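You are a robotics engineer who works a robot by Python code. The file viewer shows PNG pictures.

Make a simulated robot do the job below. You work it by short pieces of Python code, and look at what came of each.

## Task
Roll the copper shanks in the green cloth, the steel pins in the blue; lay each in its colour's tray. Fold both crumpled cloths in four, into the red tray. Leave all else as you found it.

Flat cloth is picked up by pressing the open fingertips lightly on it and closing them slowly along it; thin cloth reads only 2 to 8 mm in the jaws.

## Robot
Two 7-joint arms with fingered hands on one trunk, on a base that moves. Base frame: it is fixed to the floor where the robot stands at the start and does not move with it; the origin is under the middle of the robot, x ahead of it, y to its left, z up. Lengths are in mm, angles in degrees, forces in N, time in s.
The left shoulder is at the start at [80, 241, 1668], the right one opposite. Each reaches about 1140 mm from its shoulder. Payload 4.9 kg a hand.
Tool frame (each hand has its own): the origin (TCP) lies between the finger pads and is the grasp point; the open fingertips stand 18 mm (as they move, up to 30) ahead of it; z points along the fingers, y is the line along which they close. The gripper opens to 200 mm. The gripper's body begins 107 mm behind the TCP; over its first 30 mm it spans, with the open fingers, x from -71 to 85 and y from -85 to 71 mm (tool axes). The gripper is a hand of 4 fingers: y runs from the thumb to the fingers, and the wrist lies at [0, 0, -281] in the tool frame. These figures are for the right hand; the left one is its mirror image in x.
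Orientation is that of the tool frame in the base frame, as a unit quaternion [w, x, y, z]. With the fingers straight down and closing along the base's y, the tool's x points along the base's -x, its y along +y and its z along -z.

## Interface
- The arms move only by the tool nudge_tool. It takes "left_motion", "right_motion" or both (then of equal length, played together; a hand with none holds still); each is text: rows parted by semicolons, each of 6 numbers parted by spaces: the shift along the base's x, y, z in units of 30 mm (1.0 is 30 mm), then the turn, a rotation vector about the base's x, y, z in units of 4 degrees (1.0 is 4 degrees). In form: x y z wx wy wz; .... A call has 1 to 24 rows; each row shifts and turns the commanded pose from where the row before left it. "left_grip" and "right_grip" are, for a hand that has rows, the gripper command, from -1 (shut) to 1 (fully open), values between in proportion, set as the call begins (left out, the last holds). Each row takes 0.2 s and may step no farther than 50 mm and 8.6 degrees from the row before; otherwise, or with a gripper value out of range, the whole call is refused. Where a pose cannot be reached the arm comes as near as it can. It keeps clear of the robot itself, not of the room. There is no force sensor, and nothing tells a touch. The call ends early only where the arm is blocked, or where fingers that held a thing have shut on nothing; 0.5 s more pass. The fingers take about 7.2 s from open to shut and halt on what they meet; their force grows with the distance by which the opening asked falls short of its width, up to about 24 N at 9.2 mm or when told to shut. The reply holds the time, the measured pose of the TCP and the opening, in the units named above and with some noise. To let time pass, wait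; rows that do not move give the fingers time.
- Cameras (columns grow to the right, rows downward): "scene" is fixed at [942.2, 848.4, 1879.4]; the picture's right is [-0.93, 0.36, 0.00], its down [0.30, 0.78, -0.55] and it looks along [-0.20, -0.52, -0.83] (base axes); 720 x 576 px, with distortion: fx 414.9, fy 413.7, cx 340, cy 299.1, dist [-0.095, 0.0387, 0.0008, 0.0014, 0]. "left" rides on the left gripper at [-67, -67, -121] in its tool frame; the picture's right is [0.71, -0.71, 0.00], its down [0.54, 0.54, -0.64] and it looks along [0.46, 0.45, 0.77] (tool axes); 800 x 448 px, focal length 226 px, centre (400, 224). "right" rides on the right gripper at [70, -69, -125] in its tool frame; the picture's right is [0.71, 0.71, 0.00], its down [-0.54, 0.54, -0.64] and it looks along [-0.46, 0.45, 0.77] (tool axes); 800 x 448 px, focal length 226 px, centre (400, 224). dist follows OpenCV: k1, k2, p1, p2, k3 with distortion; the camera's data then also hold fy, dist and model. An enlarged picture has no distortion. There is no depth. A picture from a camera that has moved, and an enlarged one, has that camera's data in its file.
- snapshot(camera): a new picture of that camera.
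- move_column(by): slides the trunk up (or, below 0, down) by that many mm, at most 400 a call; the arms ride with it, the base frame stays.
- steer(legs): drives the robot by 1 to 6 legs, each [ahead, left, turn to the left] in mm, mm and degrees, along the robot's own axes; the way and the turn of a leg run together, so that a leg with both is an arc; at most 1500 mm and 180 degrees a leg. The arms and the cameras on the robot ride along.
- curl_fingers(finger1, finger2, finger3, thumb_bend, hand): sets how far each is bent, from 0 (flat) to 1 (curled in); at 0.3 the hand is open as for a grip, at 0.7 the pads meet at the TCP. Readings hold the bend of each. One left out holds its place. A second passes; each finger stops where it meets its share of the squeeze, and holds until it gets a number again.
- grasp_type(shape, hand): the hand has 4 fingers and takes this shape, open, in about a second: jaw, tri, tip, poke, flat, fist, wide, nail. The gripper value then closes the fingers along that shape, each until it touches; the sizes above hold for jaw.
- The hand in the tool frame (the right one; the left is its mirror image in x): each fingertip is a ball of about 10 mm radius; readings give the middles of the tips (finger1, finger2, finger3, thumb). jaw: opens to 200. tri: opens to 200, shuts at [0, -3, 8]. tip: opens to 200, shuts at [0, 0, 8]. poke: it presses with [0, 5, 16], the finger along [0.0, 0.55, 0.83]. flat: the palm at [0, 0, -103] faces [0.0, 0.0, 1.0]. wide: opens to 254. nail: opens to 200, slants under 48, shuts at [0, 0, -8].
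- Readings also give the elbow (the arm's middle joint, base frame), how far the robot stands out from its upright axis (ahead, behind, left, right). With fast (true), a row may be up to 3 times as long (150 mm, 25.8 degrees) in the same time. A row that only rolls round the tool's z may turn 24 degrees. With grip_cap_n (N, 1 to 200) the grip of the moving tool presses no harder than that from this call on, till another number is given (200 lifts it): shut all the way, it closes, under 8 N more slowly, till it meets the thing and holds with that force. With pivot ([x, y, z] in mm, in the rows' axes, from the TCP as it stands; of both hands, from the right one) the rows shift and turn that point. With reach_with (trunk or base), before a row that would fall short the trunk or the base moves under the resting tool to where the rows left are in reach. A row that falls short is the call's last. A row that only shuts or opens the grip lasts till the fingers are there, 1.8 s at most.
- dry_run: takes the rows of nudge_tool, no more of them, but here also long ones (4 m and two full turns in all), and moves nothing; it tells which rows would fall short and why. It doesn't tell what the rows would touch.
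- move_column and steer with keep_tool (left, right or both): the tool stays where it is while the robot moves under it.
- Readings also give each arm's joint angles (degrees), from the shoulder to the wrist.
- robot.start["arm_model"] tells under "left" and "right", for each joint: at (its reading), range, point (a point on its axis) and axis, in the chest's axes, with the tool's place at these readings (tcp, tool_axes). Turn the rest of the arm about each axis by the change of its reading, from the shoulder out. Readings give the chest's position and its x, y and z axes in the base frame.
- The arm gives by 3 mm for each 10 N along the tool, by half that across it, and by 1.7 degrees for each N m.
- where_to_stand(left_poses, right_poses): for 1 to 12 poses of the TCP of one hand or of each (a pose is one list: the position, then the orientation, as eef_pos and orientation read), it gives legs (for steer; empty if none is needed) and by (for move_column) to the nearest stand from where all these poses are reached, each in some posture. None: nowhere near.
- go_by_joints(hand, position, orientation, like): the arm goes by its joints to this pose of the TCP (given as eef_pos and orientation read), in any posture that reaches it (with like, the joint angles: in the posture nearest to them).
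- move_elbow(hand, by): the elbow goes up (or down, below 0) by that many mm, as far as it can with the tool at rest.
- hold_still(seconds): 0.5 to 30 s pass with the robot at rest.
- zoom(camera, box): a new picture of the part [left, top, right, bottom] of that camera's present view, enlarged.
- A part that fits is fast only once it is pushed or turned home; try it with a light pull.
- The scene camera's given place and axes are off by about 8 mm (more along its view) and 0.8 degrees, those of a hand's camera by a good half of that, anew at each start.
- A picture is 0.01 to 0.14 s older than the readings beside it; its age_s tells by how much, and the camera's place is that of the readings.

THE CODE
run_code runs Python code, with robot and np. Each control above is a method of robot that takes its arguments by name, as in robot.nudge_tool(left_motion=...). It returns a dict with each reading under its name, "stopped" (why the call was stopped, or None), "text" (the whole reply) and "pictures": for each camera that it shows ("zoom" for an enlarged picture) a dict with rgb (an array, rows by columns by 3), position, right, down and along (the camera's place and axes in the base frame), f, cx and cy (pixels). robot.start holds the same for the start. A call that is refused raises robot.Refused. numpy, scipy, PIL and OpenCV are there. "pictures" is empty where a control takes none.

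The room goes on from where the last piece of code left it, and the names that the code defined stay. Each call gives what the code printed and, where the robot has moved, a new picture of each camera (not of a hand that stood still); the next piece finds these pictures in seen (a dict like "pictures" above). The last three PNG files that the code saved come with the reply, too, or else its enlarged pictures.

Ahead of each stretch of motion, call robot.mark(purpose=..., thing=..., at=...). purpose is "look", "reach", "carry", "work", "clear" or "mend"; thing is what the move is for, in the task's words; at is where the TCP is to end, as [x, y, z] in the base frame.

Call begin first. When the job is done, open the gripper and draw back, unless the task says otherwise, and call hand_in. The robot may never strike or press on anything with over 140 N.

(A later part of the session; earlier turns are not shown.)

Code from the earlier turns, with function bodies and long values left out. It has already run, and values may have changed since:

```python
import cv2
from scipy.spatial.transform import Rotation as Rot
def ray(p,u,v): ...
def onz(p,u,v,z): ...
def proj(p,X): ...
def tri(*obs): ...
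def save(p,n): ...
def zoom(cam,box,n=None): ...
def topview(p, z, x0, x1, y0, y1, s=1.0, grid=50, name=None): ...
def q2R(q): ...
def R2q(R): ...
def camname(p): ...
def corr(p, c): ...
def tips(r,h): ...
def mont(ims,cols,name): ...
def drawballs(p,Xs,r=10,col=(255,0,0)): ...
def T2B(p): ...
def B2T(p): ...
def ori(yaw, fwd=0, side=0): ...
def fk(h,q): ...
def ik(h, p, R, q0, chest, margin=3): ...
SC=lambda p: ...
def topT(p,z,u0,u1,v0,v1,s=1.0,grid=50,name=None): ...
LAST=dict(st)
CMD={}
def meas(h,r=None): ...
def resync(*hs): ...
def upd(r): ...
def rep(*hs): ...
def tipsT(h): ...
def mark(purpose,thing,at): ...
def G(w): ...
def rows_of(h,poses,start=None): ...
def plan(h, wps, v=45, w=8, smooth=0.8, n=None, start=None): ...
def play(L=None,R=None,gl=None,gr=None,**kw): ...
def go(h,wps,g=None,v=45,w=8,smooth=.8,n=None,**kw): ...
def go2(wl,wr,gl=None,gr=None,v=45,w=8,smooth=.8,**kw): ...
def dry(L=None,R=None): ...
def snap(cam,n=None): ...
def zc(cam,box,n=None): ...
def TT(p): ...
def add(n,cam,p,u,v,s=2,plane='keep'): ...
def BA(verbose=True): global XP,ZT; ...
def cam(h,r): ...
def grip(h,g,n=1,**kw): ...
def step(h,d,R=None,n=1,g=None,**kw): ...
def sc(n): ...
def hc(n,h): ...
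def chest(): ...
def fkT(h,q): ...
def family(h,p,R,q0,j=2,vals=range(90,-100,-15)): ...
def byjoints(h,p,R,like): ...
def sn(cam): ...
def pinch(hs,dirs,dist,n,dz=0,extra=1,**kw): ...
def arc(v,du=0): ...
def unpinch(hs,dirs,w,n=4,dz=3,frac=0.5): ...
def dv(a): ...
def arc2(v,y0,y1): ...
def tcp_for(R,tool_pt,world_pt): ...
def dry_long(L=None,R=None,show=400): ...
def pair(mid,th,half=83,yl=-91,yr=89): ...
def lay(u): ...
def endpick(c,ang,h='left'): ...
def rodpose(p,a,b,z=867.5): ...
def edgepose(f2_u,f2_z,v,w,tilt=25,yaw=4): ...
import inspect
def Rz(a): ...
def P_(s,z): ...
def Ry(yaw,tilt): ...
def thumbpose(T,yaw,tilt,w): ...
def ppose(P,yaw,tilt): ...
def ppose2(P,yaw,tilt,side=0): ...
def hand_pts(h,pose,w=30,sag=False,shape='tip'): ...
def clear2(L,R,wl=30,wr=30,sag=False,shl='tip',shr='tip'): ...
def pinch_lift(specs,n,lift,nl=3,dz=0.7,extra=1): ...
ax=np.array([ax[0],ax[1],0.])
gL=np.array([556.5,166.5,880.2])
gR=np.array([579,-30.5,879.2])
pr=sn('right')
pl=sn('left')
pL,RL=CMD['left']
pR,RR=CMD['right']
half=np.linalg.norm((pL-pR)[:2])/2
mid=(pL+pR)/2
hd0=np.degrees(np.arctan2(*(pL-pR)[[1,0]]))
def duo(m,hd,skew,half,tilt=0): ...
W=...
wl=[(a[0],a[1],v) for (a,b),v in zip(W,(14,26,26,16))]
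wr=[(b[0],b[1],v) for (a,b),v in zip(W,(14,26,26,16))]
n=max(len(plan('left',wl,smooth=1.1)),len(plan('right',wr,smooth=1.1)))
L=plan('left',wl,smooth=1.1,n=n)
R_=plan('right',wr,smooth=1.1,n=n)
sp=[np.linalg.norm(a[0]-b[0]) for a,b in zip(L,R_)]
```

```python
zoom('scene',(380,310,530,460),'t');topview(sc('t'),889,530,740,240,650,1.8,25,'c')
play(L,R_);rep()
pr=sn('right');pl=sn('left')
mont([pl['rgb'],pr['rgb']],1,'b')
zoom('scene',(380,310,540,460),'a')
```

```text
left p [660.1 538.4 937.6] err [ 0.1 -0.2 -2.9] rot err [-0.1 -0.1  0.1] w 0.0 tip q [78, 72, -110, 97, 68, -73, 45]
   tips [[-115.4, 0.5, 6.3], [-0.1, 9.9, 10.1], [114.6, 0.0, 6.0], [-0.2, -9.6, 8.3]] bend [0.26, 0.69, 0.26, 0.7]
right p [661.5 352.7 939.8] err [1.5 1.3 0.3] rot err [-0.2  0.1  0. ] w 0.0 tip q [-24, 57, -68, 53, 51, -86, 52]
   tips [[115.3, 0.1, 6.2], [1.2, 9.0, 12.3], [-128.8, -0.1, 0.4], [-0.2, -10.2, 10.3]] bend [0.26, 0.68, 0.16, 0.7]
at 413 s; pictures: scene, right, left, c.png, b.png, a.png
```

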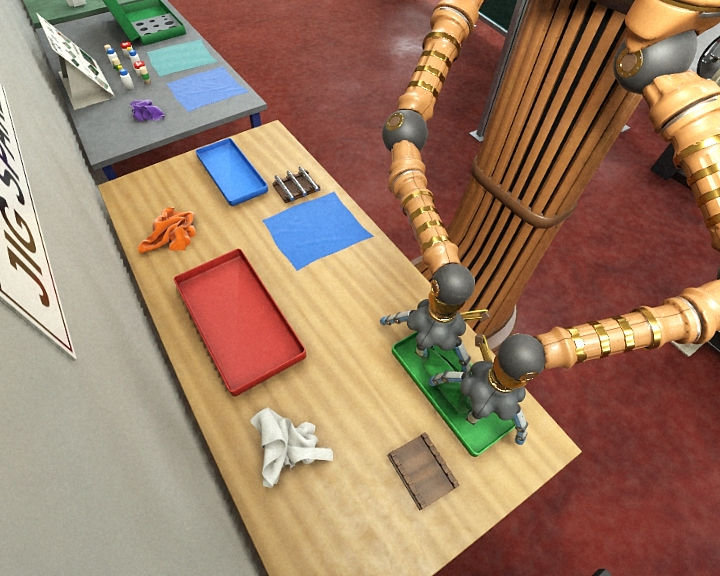

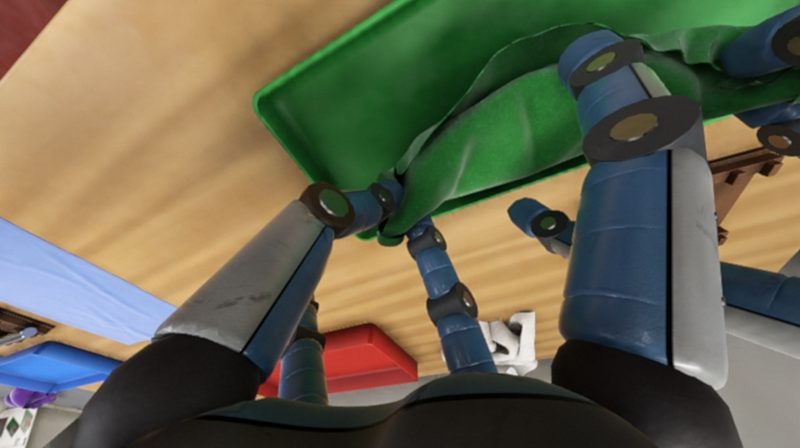

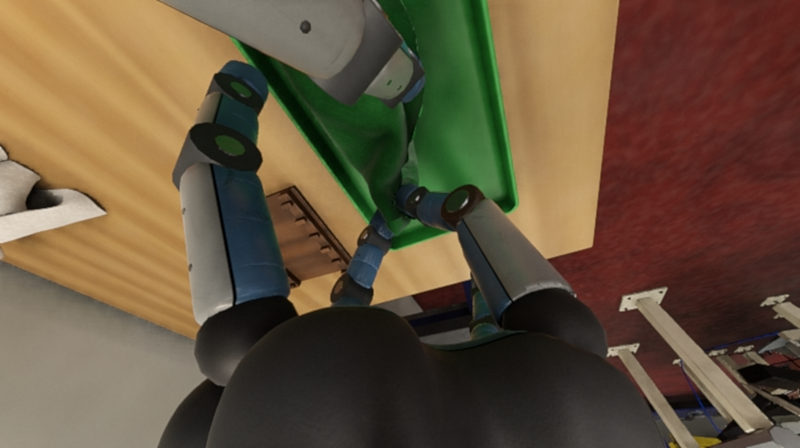

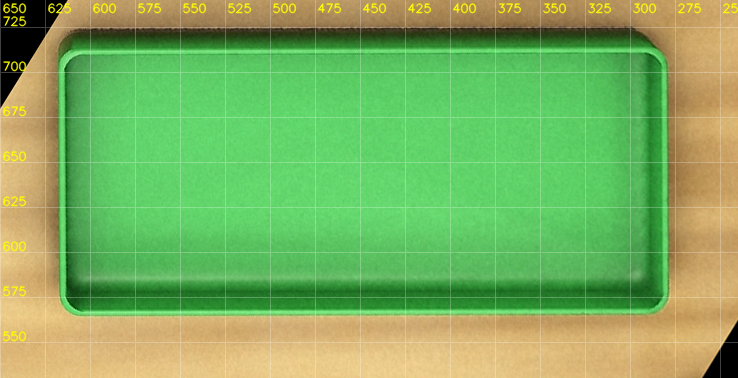

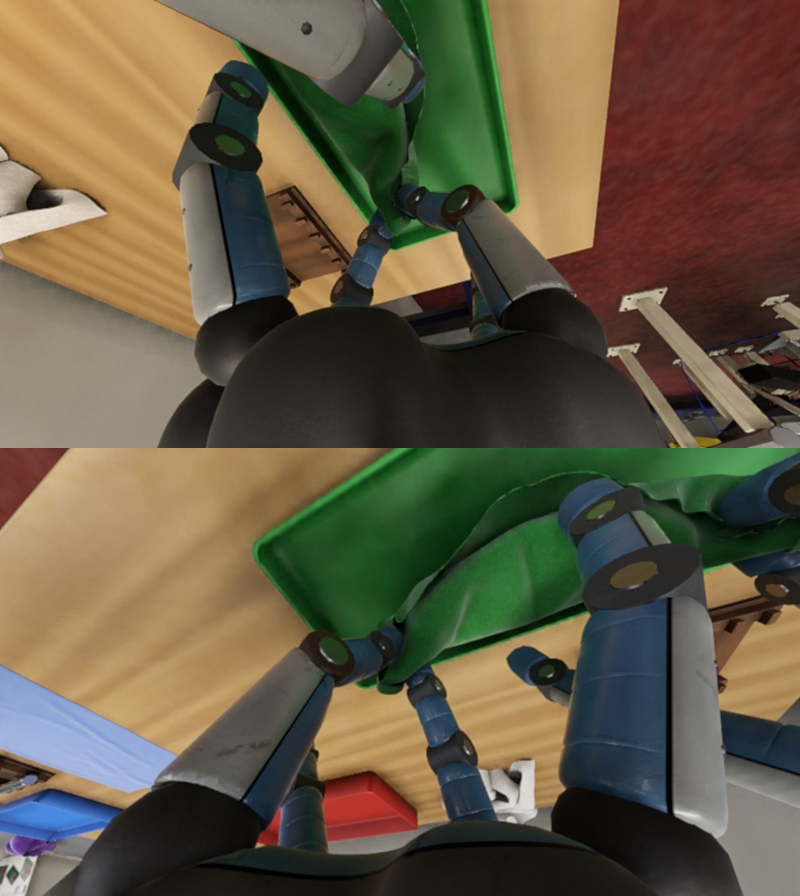

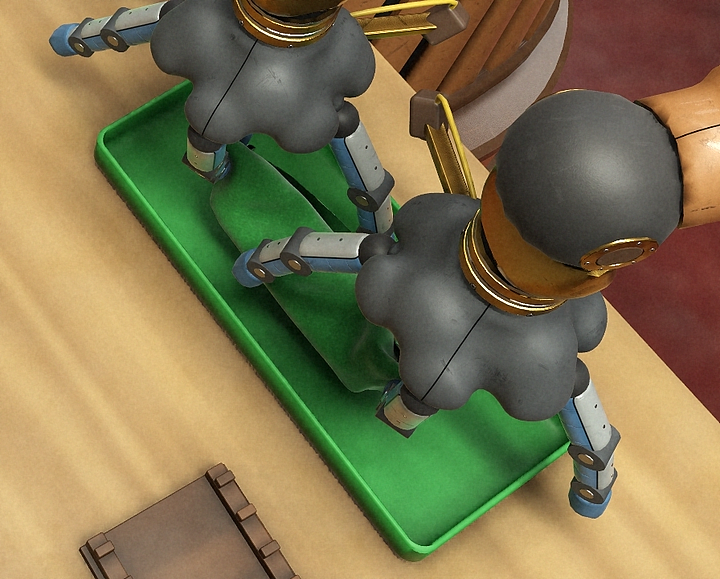

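```python
W=[duo((668,447,922),90,20,half),duo((666,447,908),90,20,half,2),duo((648,447,901),90,20,half,12),duo((622,447,893),90,20,half+1,22)]
vs=(10,7,7,7)
wl=[(a[0]+[0,0,2],a[1],v) for (a,b),v in zip(W,vs)];wr=[(b[0],b[1],v) for (a,b),v in zip(W,vs)]
n=max(len(plan('left',wl,smooth=.6)),len(plan('right',wr,smooth=.6)))
L=plan('left',wl,smooth=.6,n=n);R_=plan('right',wr,smooth=.6,n=n)
print(n,(L[-1][1]@[0,0,1]).round(2),clear2(L,R_,0,0,True));r=dry_long(L,R_)
if 'every row' in r['text']:
    mark('carry','green roll',wl[-1][0])
    play(L,R_);rep()
    pr=sn('right');pl=sn('left')
    mont([pl['rgb'],pr['rgb']],1,'b')
    zoom('scene',(380,310,540,460),'a')
```

```text
12 [ 0.37 -0.   -0.93] [18, 18, 18, 18, 19, 19, 18, 18, 19, 19, 19, 20]
every row is in reach
left fingertips at the last pose, as now bent (base frame): [[561.0, 556.0, 904.0], [512.0, 660.0, 889.0], [446.0, 754.0, 874.0], [497.0, 651.0, 883.0]]
right fingertips at the last pose, as now bent (base frame): [[485.0, 569.0, 872.0], [551.0, 476.0, 885.0], [604.0, 359.0, 910.0], [535.0, 465.0, 880.0]]
left p [621.3 541.7 894.2] err [-0.7  0.  -1.3] rot err [-0.3 -0.  -0. ] w 0.0 tip q [98, 65, -120, 109, 45, -53, 48]
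   tips [[-115.4, 0.5, 6.3], [0.5, 11.1, 10.0], [114.6, 0.0, 6.0], [0.0, -9.3, 7.8]] bend [0.26, 0.68, 0.26, 0.7]
right p [623.3 353.5 894.8] err [1.3 1.1 2.3] rot err [0.1 0.1 0.1] w 0.0 tip q [-21, 50, -80, 69, 28, -83, 71]
   tips [[115.9, 1.5, 7.1], [1.2, 9.0, 12.3], [-128.8, -0.1, 0.4], [-0.2, -10.2, 10.3]] bend [0.26, 0.68, 0.16, 0.7]
at 421 s; pictures: scene, right, left, b.png, a.png
```

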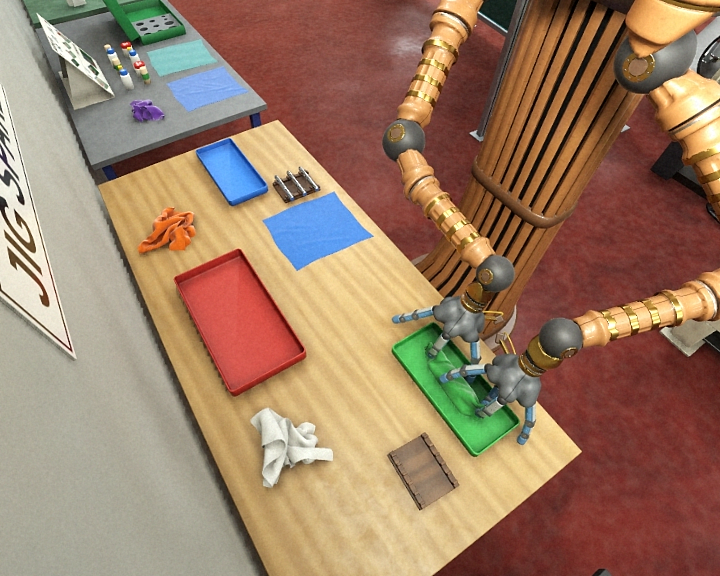

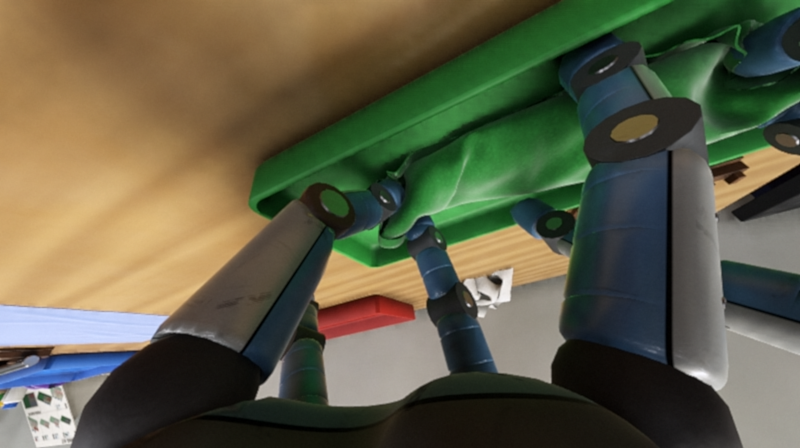

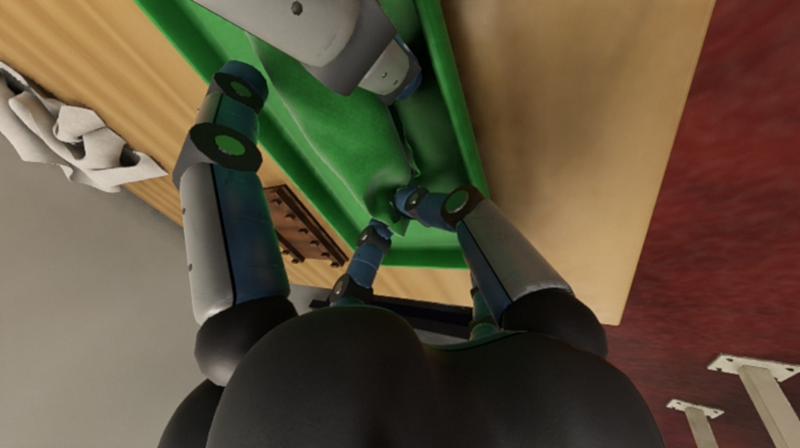

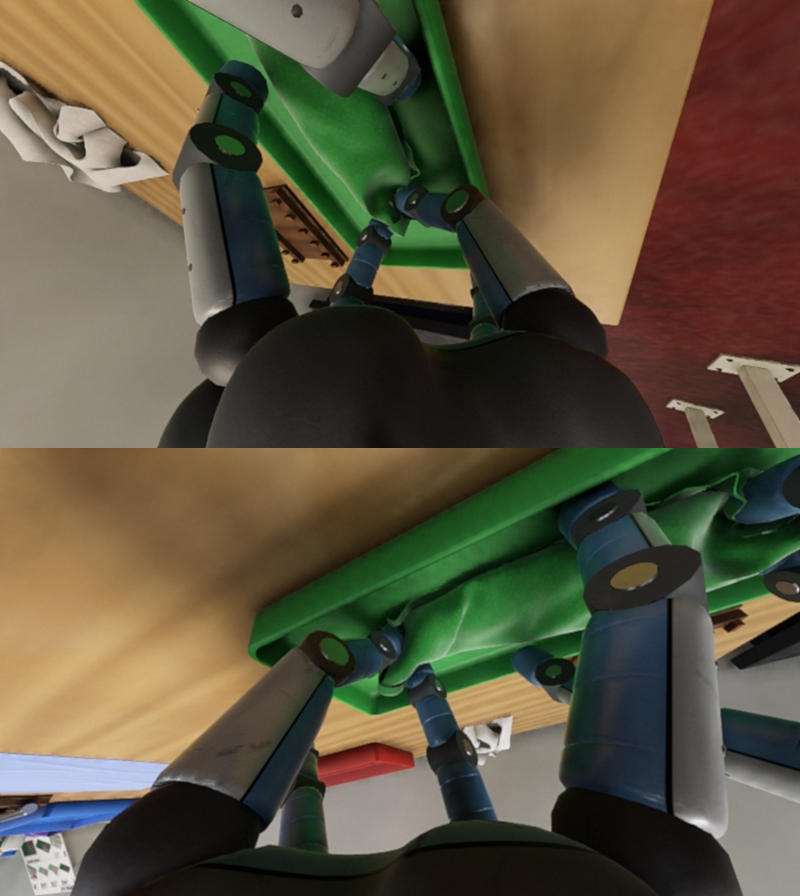

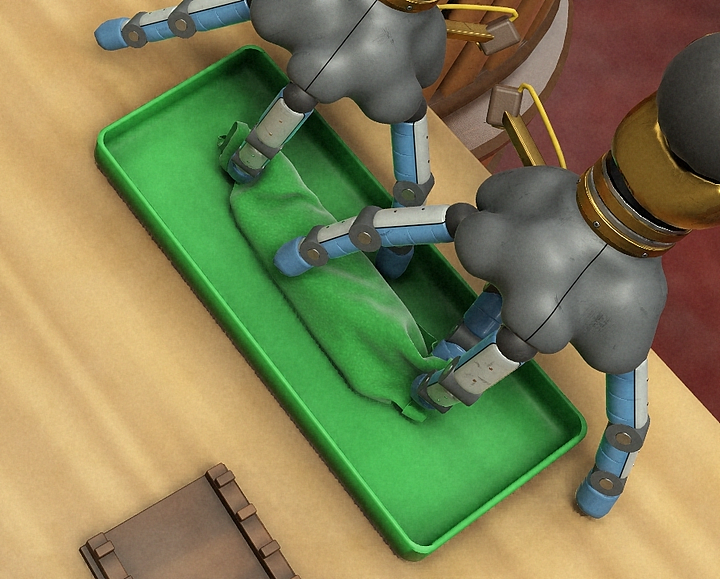

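```python
W=[duo((624,447,898),90,20,half+1,16),duo((628,447,908),90,20,half+3,7),duo((630,447,930),90,20,half+10,0),duo((630,440,985),90,18,half+25,0)]
vs=(3,5,14,28)
wl=[(a[0]+[0,0,2],a[1],v) for (a,b),v in zip(W,vs)];wr=[(b[0],b[1],v) for (a,b),v in zip(W,vs)]
n=max(len(plan('left',wl,w=5,smooth=.4)),len(plan('right',wr,w=5,smooth=.4)))
L=plan('left',wl,w=5,smooth=.4,n=n);R_=plan('right',wr,w=5,smooth=.4,n=n)
print(n,clear2(L,R_,40,40))
mark('clear','green roll',wl[-1][0])
play(L,R_,G(40),G(40));rep()
pr=sn('right');pl=sn('left')
mont([pl['rgb'],pr['rgb']],1,'b')
zoom('scene',(380,310,540,460),'a')
print({k:v for k,v in LAST.items() if 'base' in k or 'stand' in k or 'chest' in k or 'out' in k})
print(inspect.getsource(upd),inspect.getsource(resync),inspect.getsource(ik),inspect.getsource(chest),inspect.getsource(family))
```

```text
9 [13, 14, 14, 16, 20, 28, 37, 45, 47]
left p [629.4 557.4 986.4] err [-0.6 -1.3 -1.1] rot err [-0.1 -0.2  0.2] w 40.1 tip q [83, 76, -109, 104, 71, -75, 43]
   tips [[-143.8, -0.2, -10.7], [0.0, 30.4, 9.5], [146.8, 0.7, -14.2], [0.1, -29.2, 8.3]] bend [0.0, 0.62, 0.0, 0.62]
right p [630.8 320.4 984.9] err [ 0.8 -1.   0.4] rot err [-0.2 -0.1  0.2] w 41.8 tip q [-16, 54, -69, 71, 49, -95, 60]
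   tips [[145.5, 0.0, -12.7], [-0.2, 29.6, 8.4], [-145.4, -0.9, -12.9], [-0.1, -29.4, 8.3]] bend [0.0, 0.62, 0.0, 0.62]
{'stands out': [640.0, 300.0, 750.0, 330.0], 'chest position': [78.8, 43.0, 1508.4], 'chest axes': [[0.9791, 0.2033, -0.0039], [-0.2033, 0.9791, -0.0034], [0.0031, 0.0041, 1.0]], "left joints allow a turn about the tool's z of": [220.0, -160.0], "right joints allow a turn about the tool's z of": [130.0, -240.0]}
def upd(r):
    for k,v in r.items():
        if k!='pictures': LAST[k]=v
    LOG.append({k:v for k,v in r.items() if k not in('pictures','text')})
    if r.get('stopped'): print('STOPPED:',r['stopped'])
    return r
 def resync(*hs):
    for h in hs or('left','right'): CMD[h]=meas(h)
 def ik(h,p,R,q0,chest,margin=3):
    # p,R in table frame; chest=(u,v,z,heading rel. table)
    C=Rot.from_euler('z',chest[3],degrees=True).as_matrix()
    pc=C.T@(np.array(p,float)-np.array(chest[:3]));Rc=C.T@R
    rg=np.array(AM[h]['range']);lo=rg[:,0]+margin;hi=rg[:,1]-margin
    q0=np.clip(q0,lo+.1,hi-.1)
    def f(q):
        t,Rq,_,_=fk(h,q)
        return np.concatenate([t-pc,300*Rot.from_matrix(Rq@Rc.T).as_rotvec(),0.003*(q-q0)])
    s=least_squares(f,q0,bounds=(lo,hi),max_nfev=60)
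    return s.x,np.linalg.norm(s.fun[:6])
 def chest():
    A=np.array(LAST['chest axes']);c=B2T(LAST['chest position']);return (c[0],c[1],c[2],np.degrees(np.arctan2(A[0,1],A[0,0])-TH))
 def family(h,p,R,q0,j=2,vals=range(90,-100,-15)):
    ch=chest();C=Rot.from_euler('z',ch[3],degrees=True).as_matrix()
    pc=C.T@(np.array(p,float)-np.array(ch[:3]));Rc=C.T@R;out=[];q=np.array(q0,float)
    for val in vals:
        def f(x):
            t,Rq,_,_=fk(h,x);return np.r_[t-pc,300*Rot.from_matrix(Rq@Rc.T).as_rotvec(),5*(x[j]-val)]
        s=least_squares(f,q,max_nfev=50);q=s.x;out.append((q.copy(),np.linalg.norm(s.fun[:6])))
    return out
at 424 s; pictures: scene, right, left, b.png, a.png
```

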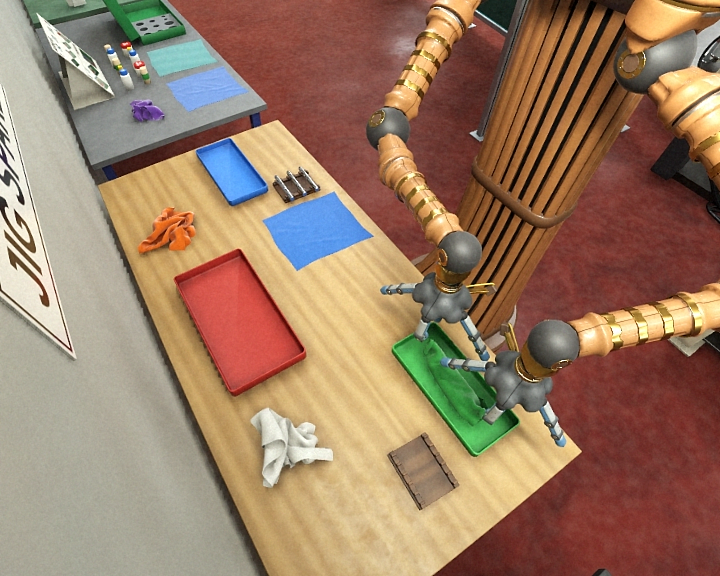

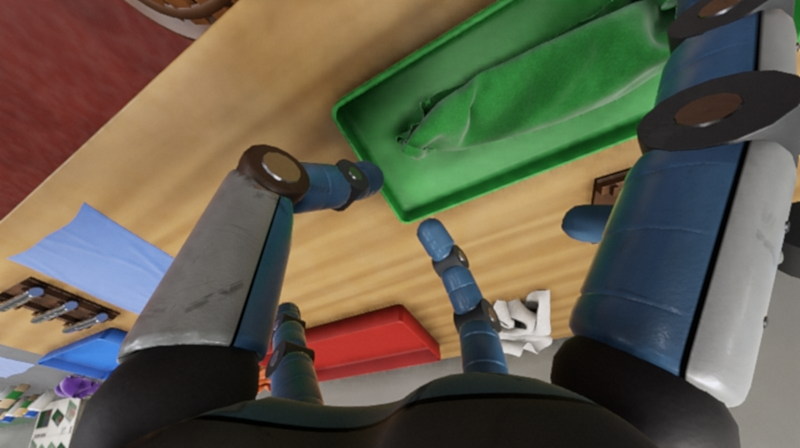

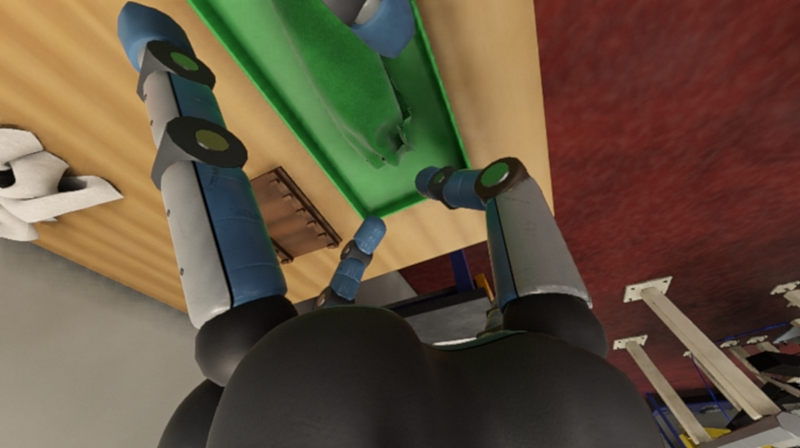

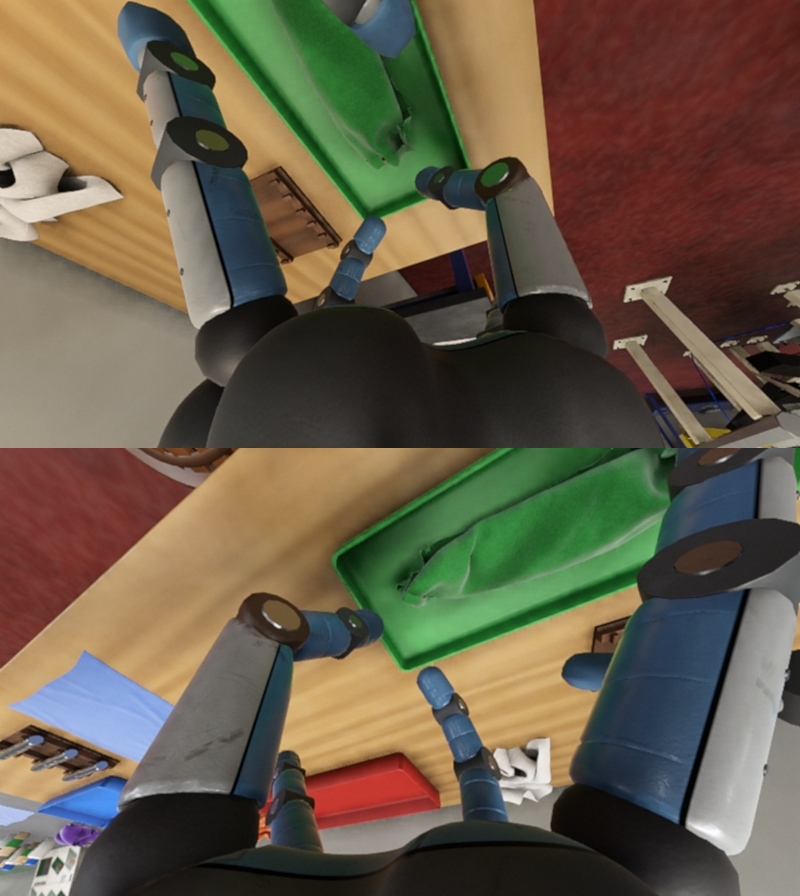

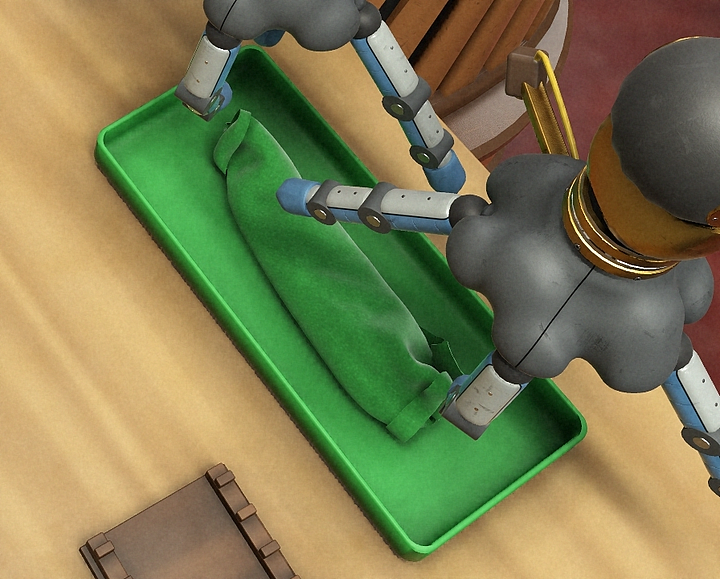

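```python
zoom('scene',(250,160,385,275),'a');topview(sc('a'),862,470,830,-520,-50,1.7,25,'c')
zoom('scene',(185,130,285,215),'t');topview(sc('t'),889,660,900,-860,-430,1.7,25,'b')
```

```text
at 424 s; pictures: c.png, t.png, b.png
```

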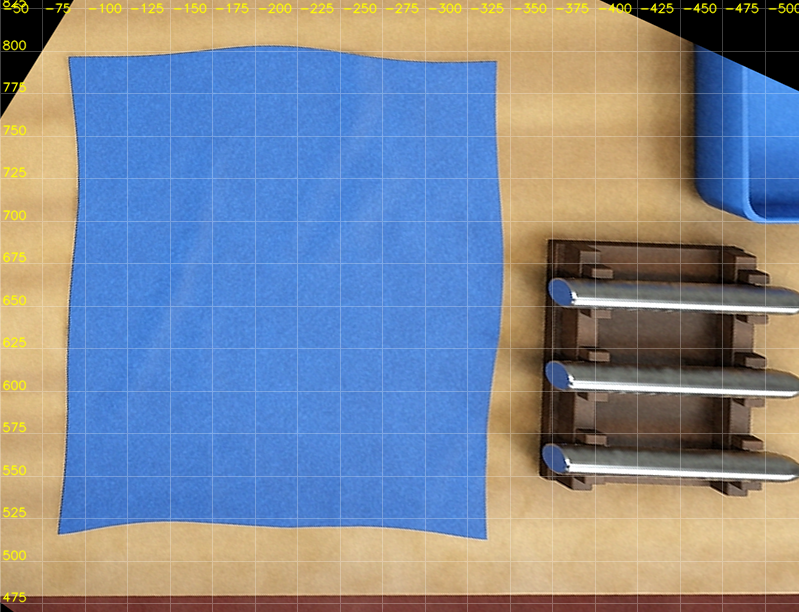

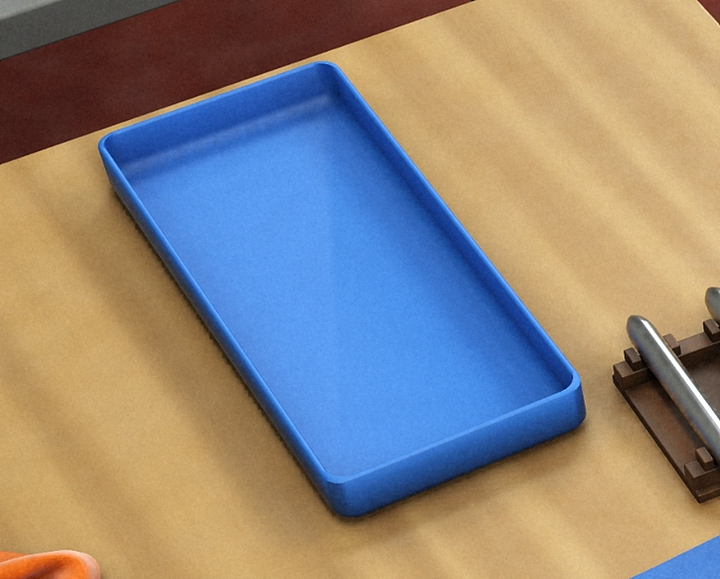

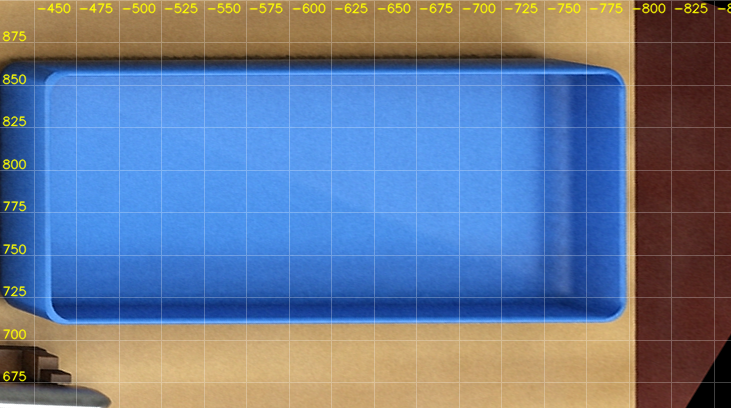

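```python
S=sn('scene');zoom('scene',(380,0,720,272),'a')
topview(S,0,-900,700,-1500,500,0.4,200,'c')
print(onz(S,478,133,0),onz(S,470,25,0),onz(S,628,128,0))
```

```text
[-1270.14637969 -1162.52520704     0.        ] [-2.55621316e+03 -2.64618874e+03  2.27373675e-13] [-2400.70303997  -609.48447043     0.        ]
at 424 s; pictures: a.png, c.png
```

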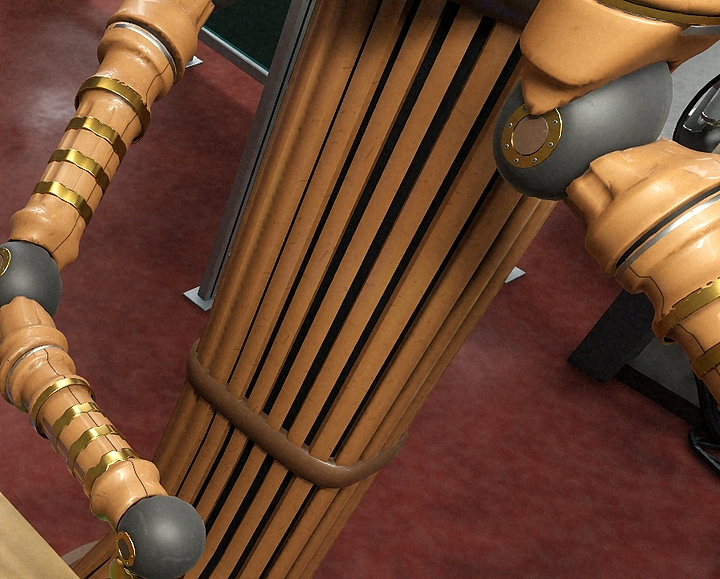

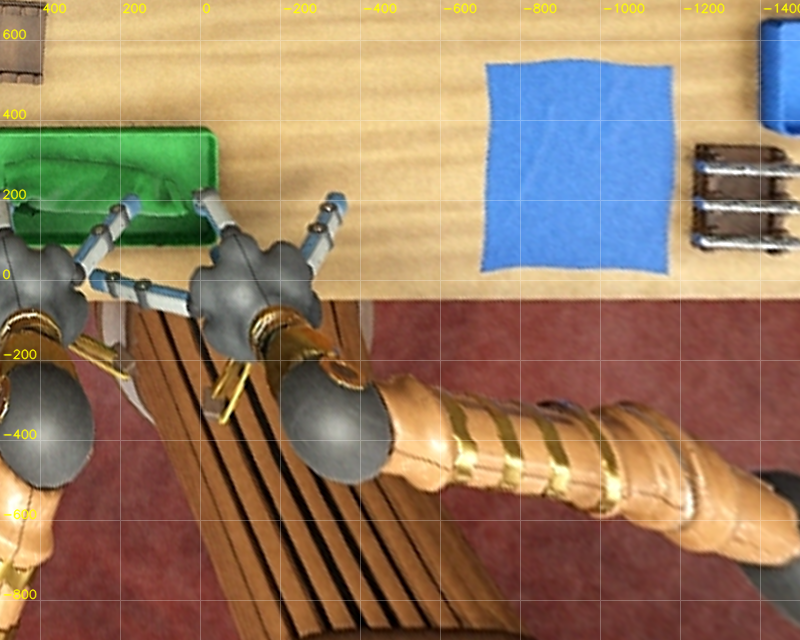

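```python
mark('reach','steel pins',(630,-100,985))
r=upd(robot.steer(legs=[[0,-420,0]]));print(r['text'][:500]);resync();print(chest());rep()
zoom('scene',(300,170,460,298),'a')
```

```text
clock: 427.3
left_eef_pos: [593.2, 261.6, 986.6]
left_orientation: [0.002, 0.505, 0.863, 0.001]
left_grip_width: 40.1
left_shape: tip
left_bend: [0.0, 0.62, 0.0, 0.62]
left_fingertips: [[-143.8, -0.2, -10.7], [0.0, 30.4, 9.5], [146.8, 0.7, -14.2], [0.1, -29.2, 8.3]]
left_joint angles: [83.0, 76.4, -109.4, 103.6, 71.3, -74.7, 43.4]
left_elbow: [195.0, 314.0, 1390.0]
right_eef_pos: [640.8, 29.6, 984.9]
right_orientation: [0.001, 0.504, 0.864, 0.0]
right_grip_width: 41.8
right_shape: tip
right_bend
(np.float64(87.35952982266022), np.float64(-391.1112534166765), np.float64(1508.5), np.float64(-0.06590309556266868))
left p [633.6 137.5 986.6] err [0. 0. 0.] rot err [0. 0. 0.] w 40.1 tip q [83, 76, -109, 104, 71, -75, 43]
   tips [[-143.8, -0.2, -10.7], [0.0, 30.4, 9.5], [146.8, 0.7, -14.2], [0.1, -29.2, 8.3]] bend [0.0, 0.62, 0.0, 0.62]
right p [633.8 -99.3 984.9] err [0. 0. 0.] rot err [0. 0. 0.] w 41.8 tip q [-16, 54, -69, 71, 49, -95, 60]
   tips [[145.5, 0.0, -12.7], [-0.2, 29.6, 8.4], [-145.4, -0.9, -12.9], [-0.1, -29.4, 8.3]] bend [0.0, 0.62, 0.0, 0.62]
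at 427 s; pictures: scene, right, left, a.png
```

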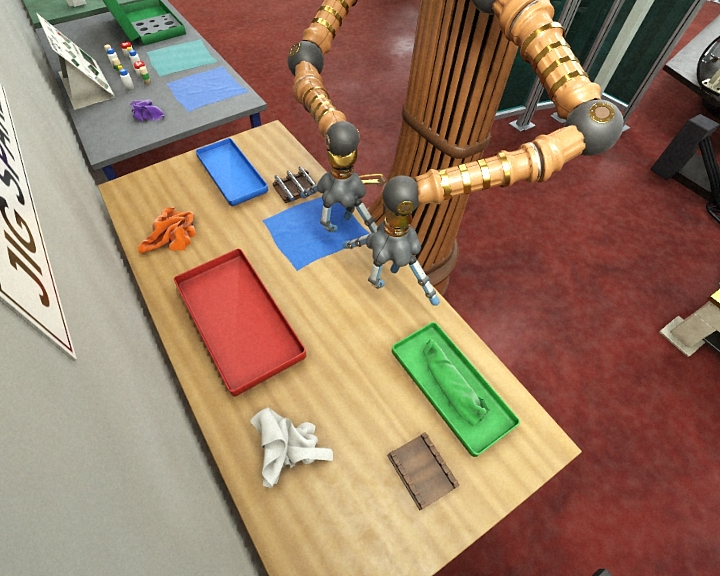

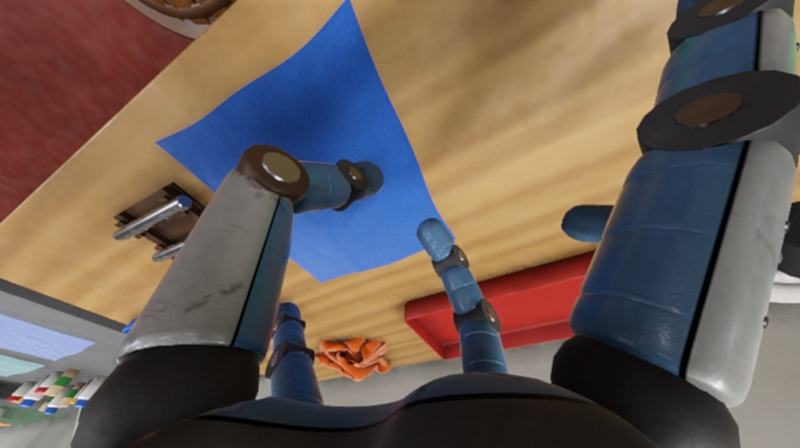

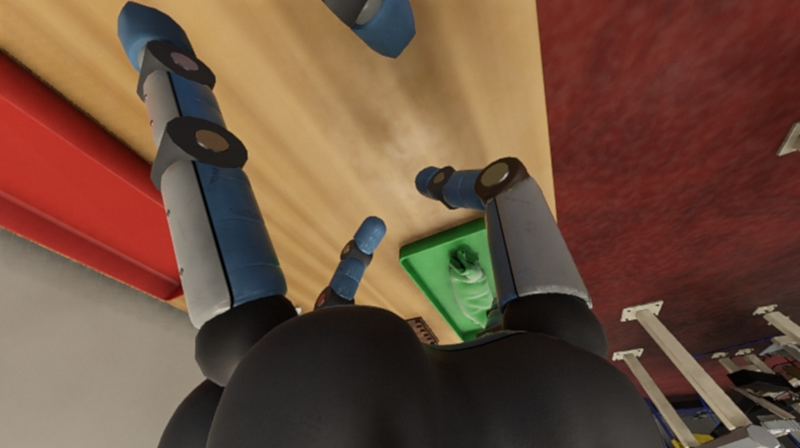

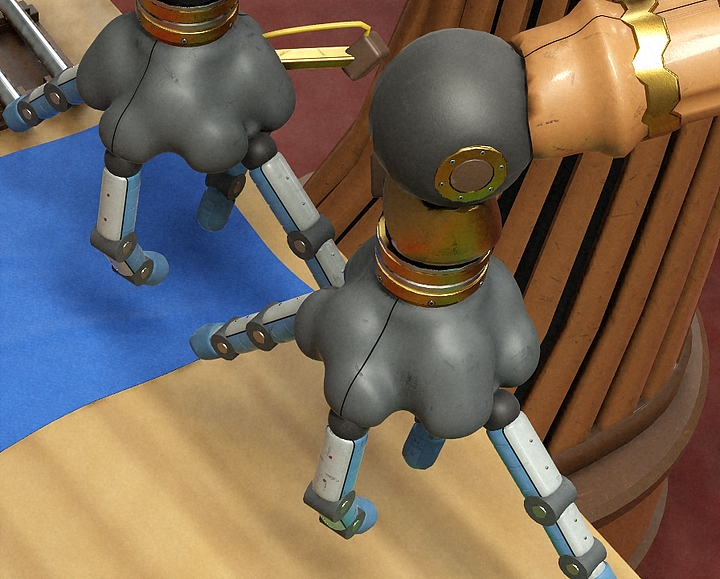

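```python
save(drawballs(sc('a'),list(tipsT('left'))+list(tipsT('right'))),'d')
PINS=[np.array(x) for x in((665.6,-425.7),(617.7,-424.0),(569.3,-422.0))]
mark('reach','steel pin',(*PINS[0],892.5))
upd(robot.grasp_type(shape='jaw',hand='right'))
Rg=Ry(42.7,0)
R_=plan('right',[((655,-330,975),Ry(35,0),16),((*PINS[0],945),Rg,12),((*PINS[0],915),Rg,8)],smooth=.8)
print(len(R_));r=dry_long(None,R_[:24])
play(R=R_,gr=G(48),grip_cap_n=200);rep('right')
zoom('right',(250,90,560,330),'b')
B=hc('b','right');im=B['rgb'].copy()
for c in PINS:
    a=np.array(dv(87.7));P=np.array([[c[0]+a[0]*t,c[1]+a[1]*t,885.4] for t in(-70,-35,0,35,70)])
    for x,y in proj(B,P): cv2.circle(im,(int(x),int(y)),3,(255,0,0),-1)
save(im,'b')
```

```text
29
every row is in reach
right fingertips at the last pose, as now bent (base frame): [[646.0, -213.0, 937.0], [799.0, -190.0, 937.0], [825.0, -343.0, 937.0], [670.0, -366.0, 937.0]]
right p [ 665.3 -425.2  914.5] err [-0.3  0.5 -0.5] rot err [-0.2  0.1  0.1] w 47.0 jaw q [34, 46, -92, 98, 46, -94, 20]
   tips [[34.4, -0.4, 7.3], [-0.1, 33.9, 8.3], [-33.2, 0.1, 8.1], [-0.3, -33.1, 7.7]] bend [0.61, 0.6, 0.61, 0.61]
at 435 s; pictures: scene, right, d.png, b.png
```

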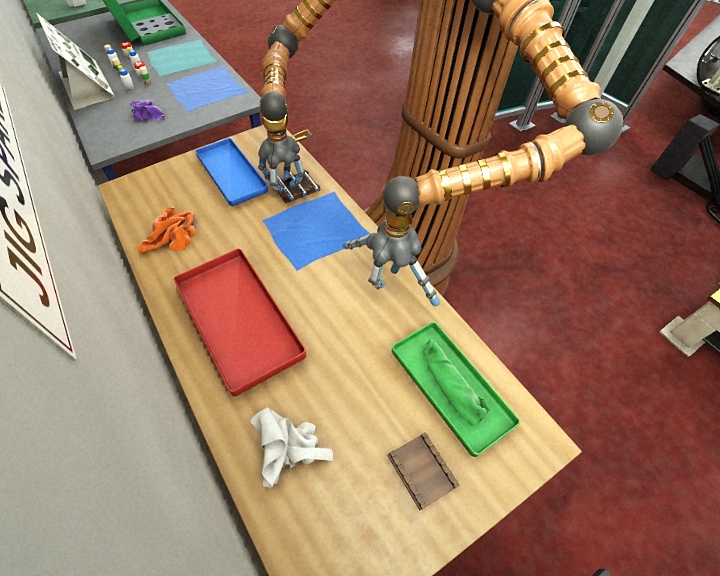

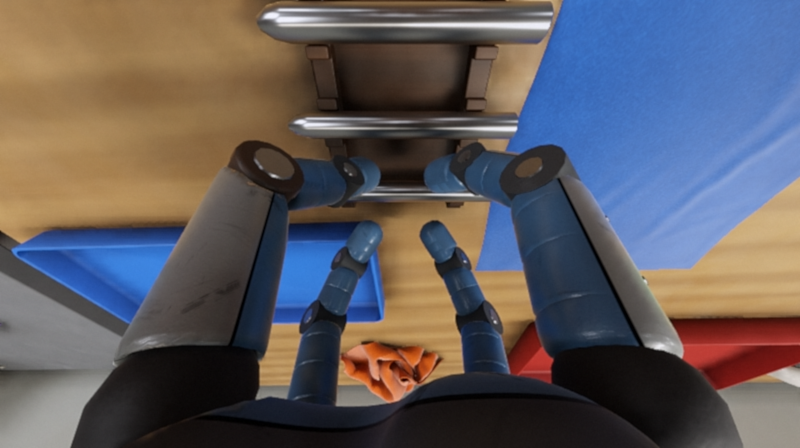

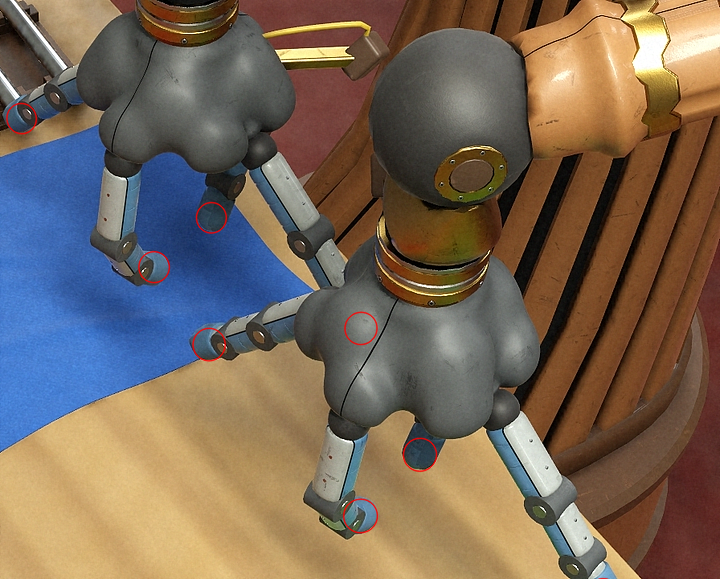

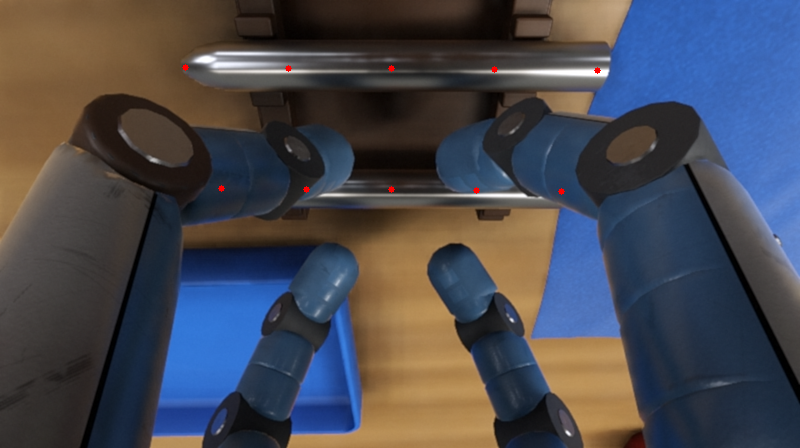

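```python
go('right',[((*PINS[0],893),Rg,9)],smooth=.4)
grip('right',-1,n=1,grip_cap_n=10);rep('right')
mark('carry','steel pin',(650,-214,880))
go('right',[((*PINS[0],922),Rg,10)],smooth=.5);rep('right')
zoom('right',(250,90,560,330),'b')
```

```text
right p [ 664.7 -424.9  892.1] err [-0.9  0.8 -0.9] rot err [-0.2  0.1  0. ] w 22.6 jaw q [34, 44, -93, 96, 44, -92, 20]
   tips [[18.9, -2.2, 6.2], [-2.4, 19.7, 7.0], [-20.9, 2.4, 7.2], [0.0, -19.8, 8.0]] bend [0.67, 0.66, 0.66, 0.66]
right p [ 665. -425.  922.] err [-0.6  0.7  0. ] rot err [-0.2  0.1  0.1] w 21.4 jaw q [34, 46, -91, 99, 46, -96, 20]
   tips [[19.5, -0.9, 6.5], [-1.8, 21.7, 7.3], [-20.9, 2.4, 7.2], [0.0, -19.8, 8.0]] bend [0.67, 0.66, 0.66, 0.66]
at 440 s; pictures: scene, right, b.png
```

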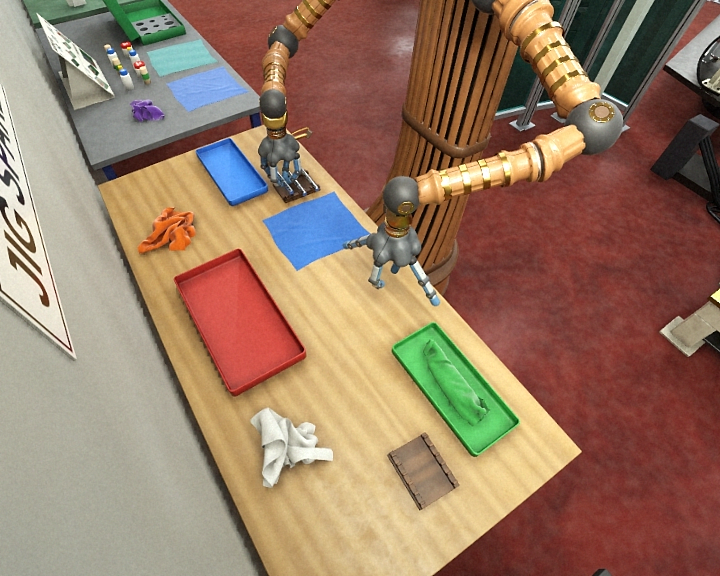

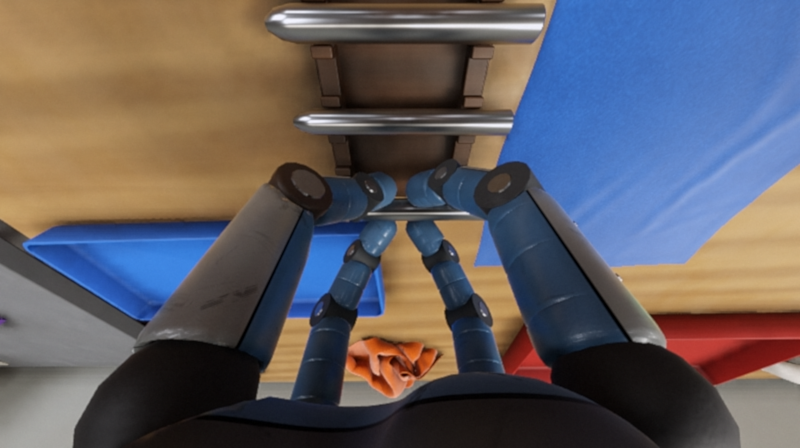

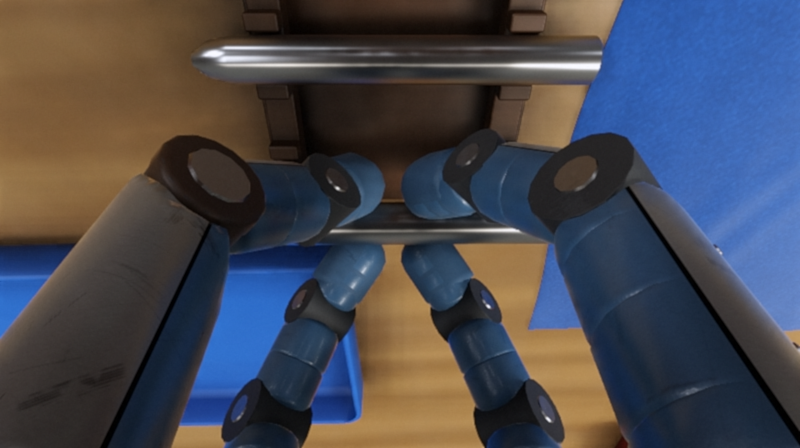

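```python
Rp=Ry(44.5,0)
def place_pin(u,v=-214.5):
    mark('carry','steel pin',(u,v,880))
    p=CMD['right'][0]
    go('right',[((p[0]*.7+u*.3,p[1]*.7+v*.3,928),Rg,32),((u,v-12,915),Rp,32),((u,v,892),Rp,14),((u,v,879.8),Rp,6)],smooth=.6)
    rep('right')
    grip('right',G(32),n=2)
def to_pin(c):
    p=CMD['right'][0]
    mark('reach','steel pin',(*c,893))
    go('right',[(p+[0,0,26],Rp,12)],smooth=.3)
    go('right',[((p[0]*.8+c[0]*.2,p[1]*.8+c[1]*.2,928),Rp,32),((c[0],c[1]+8,925),Rg,32),((*c,908),Rg,14),((*c,893),Rg,8)],g=G(48),smooth=.6)
    rep('right')
place_pin(650);to_pin(PINS[1])
zoom('right',(250,90,560,330),'b')
zoom('scene',(250,160,385,275),'a');topview(sc('a'),869,470,830,-520,-50,1.7,25,'c')
```

```text
right p [ 649.6 -213.6  879.4] err [-0.4  0.9 -0.4] rot err [-0.   0.2  0.1] w 22.9 jaw q [1, 48, -81, 76, 47, -87, 28]
   tips [[19.5, -0.9, 6.5], [-1.1, 20.7, 7.7], [-19.8, 3.4, 7.4], [0.0, -19.8, 8.0]] bend [0.67, 0.66, 0.66, 0.66]
right p [ 617.6 -423.2  892. ] err [-0.1  0.8 -1. ] rot err [-0.2  0.1  0.4] w 46.8 jaw q [39, 43, -98, 103, 42, -94, 23]
   tips [[33.5, 0.0, 8.3], [-0.7, 34.2, 7.8], [-32.9, -0.3, 8.6], [0.2, -34.8, 7.9]] bend [0.61, 0.6, 0.61, 0.61]
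at 448 s; pictures: scene, right, b.png, a.png, c.png
```

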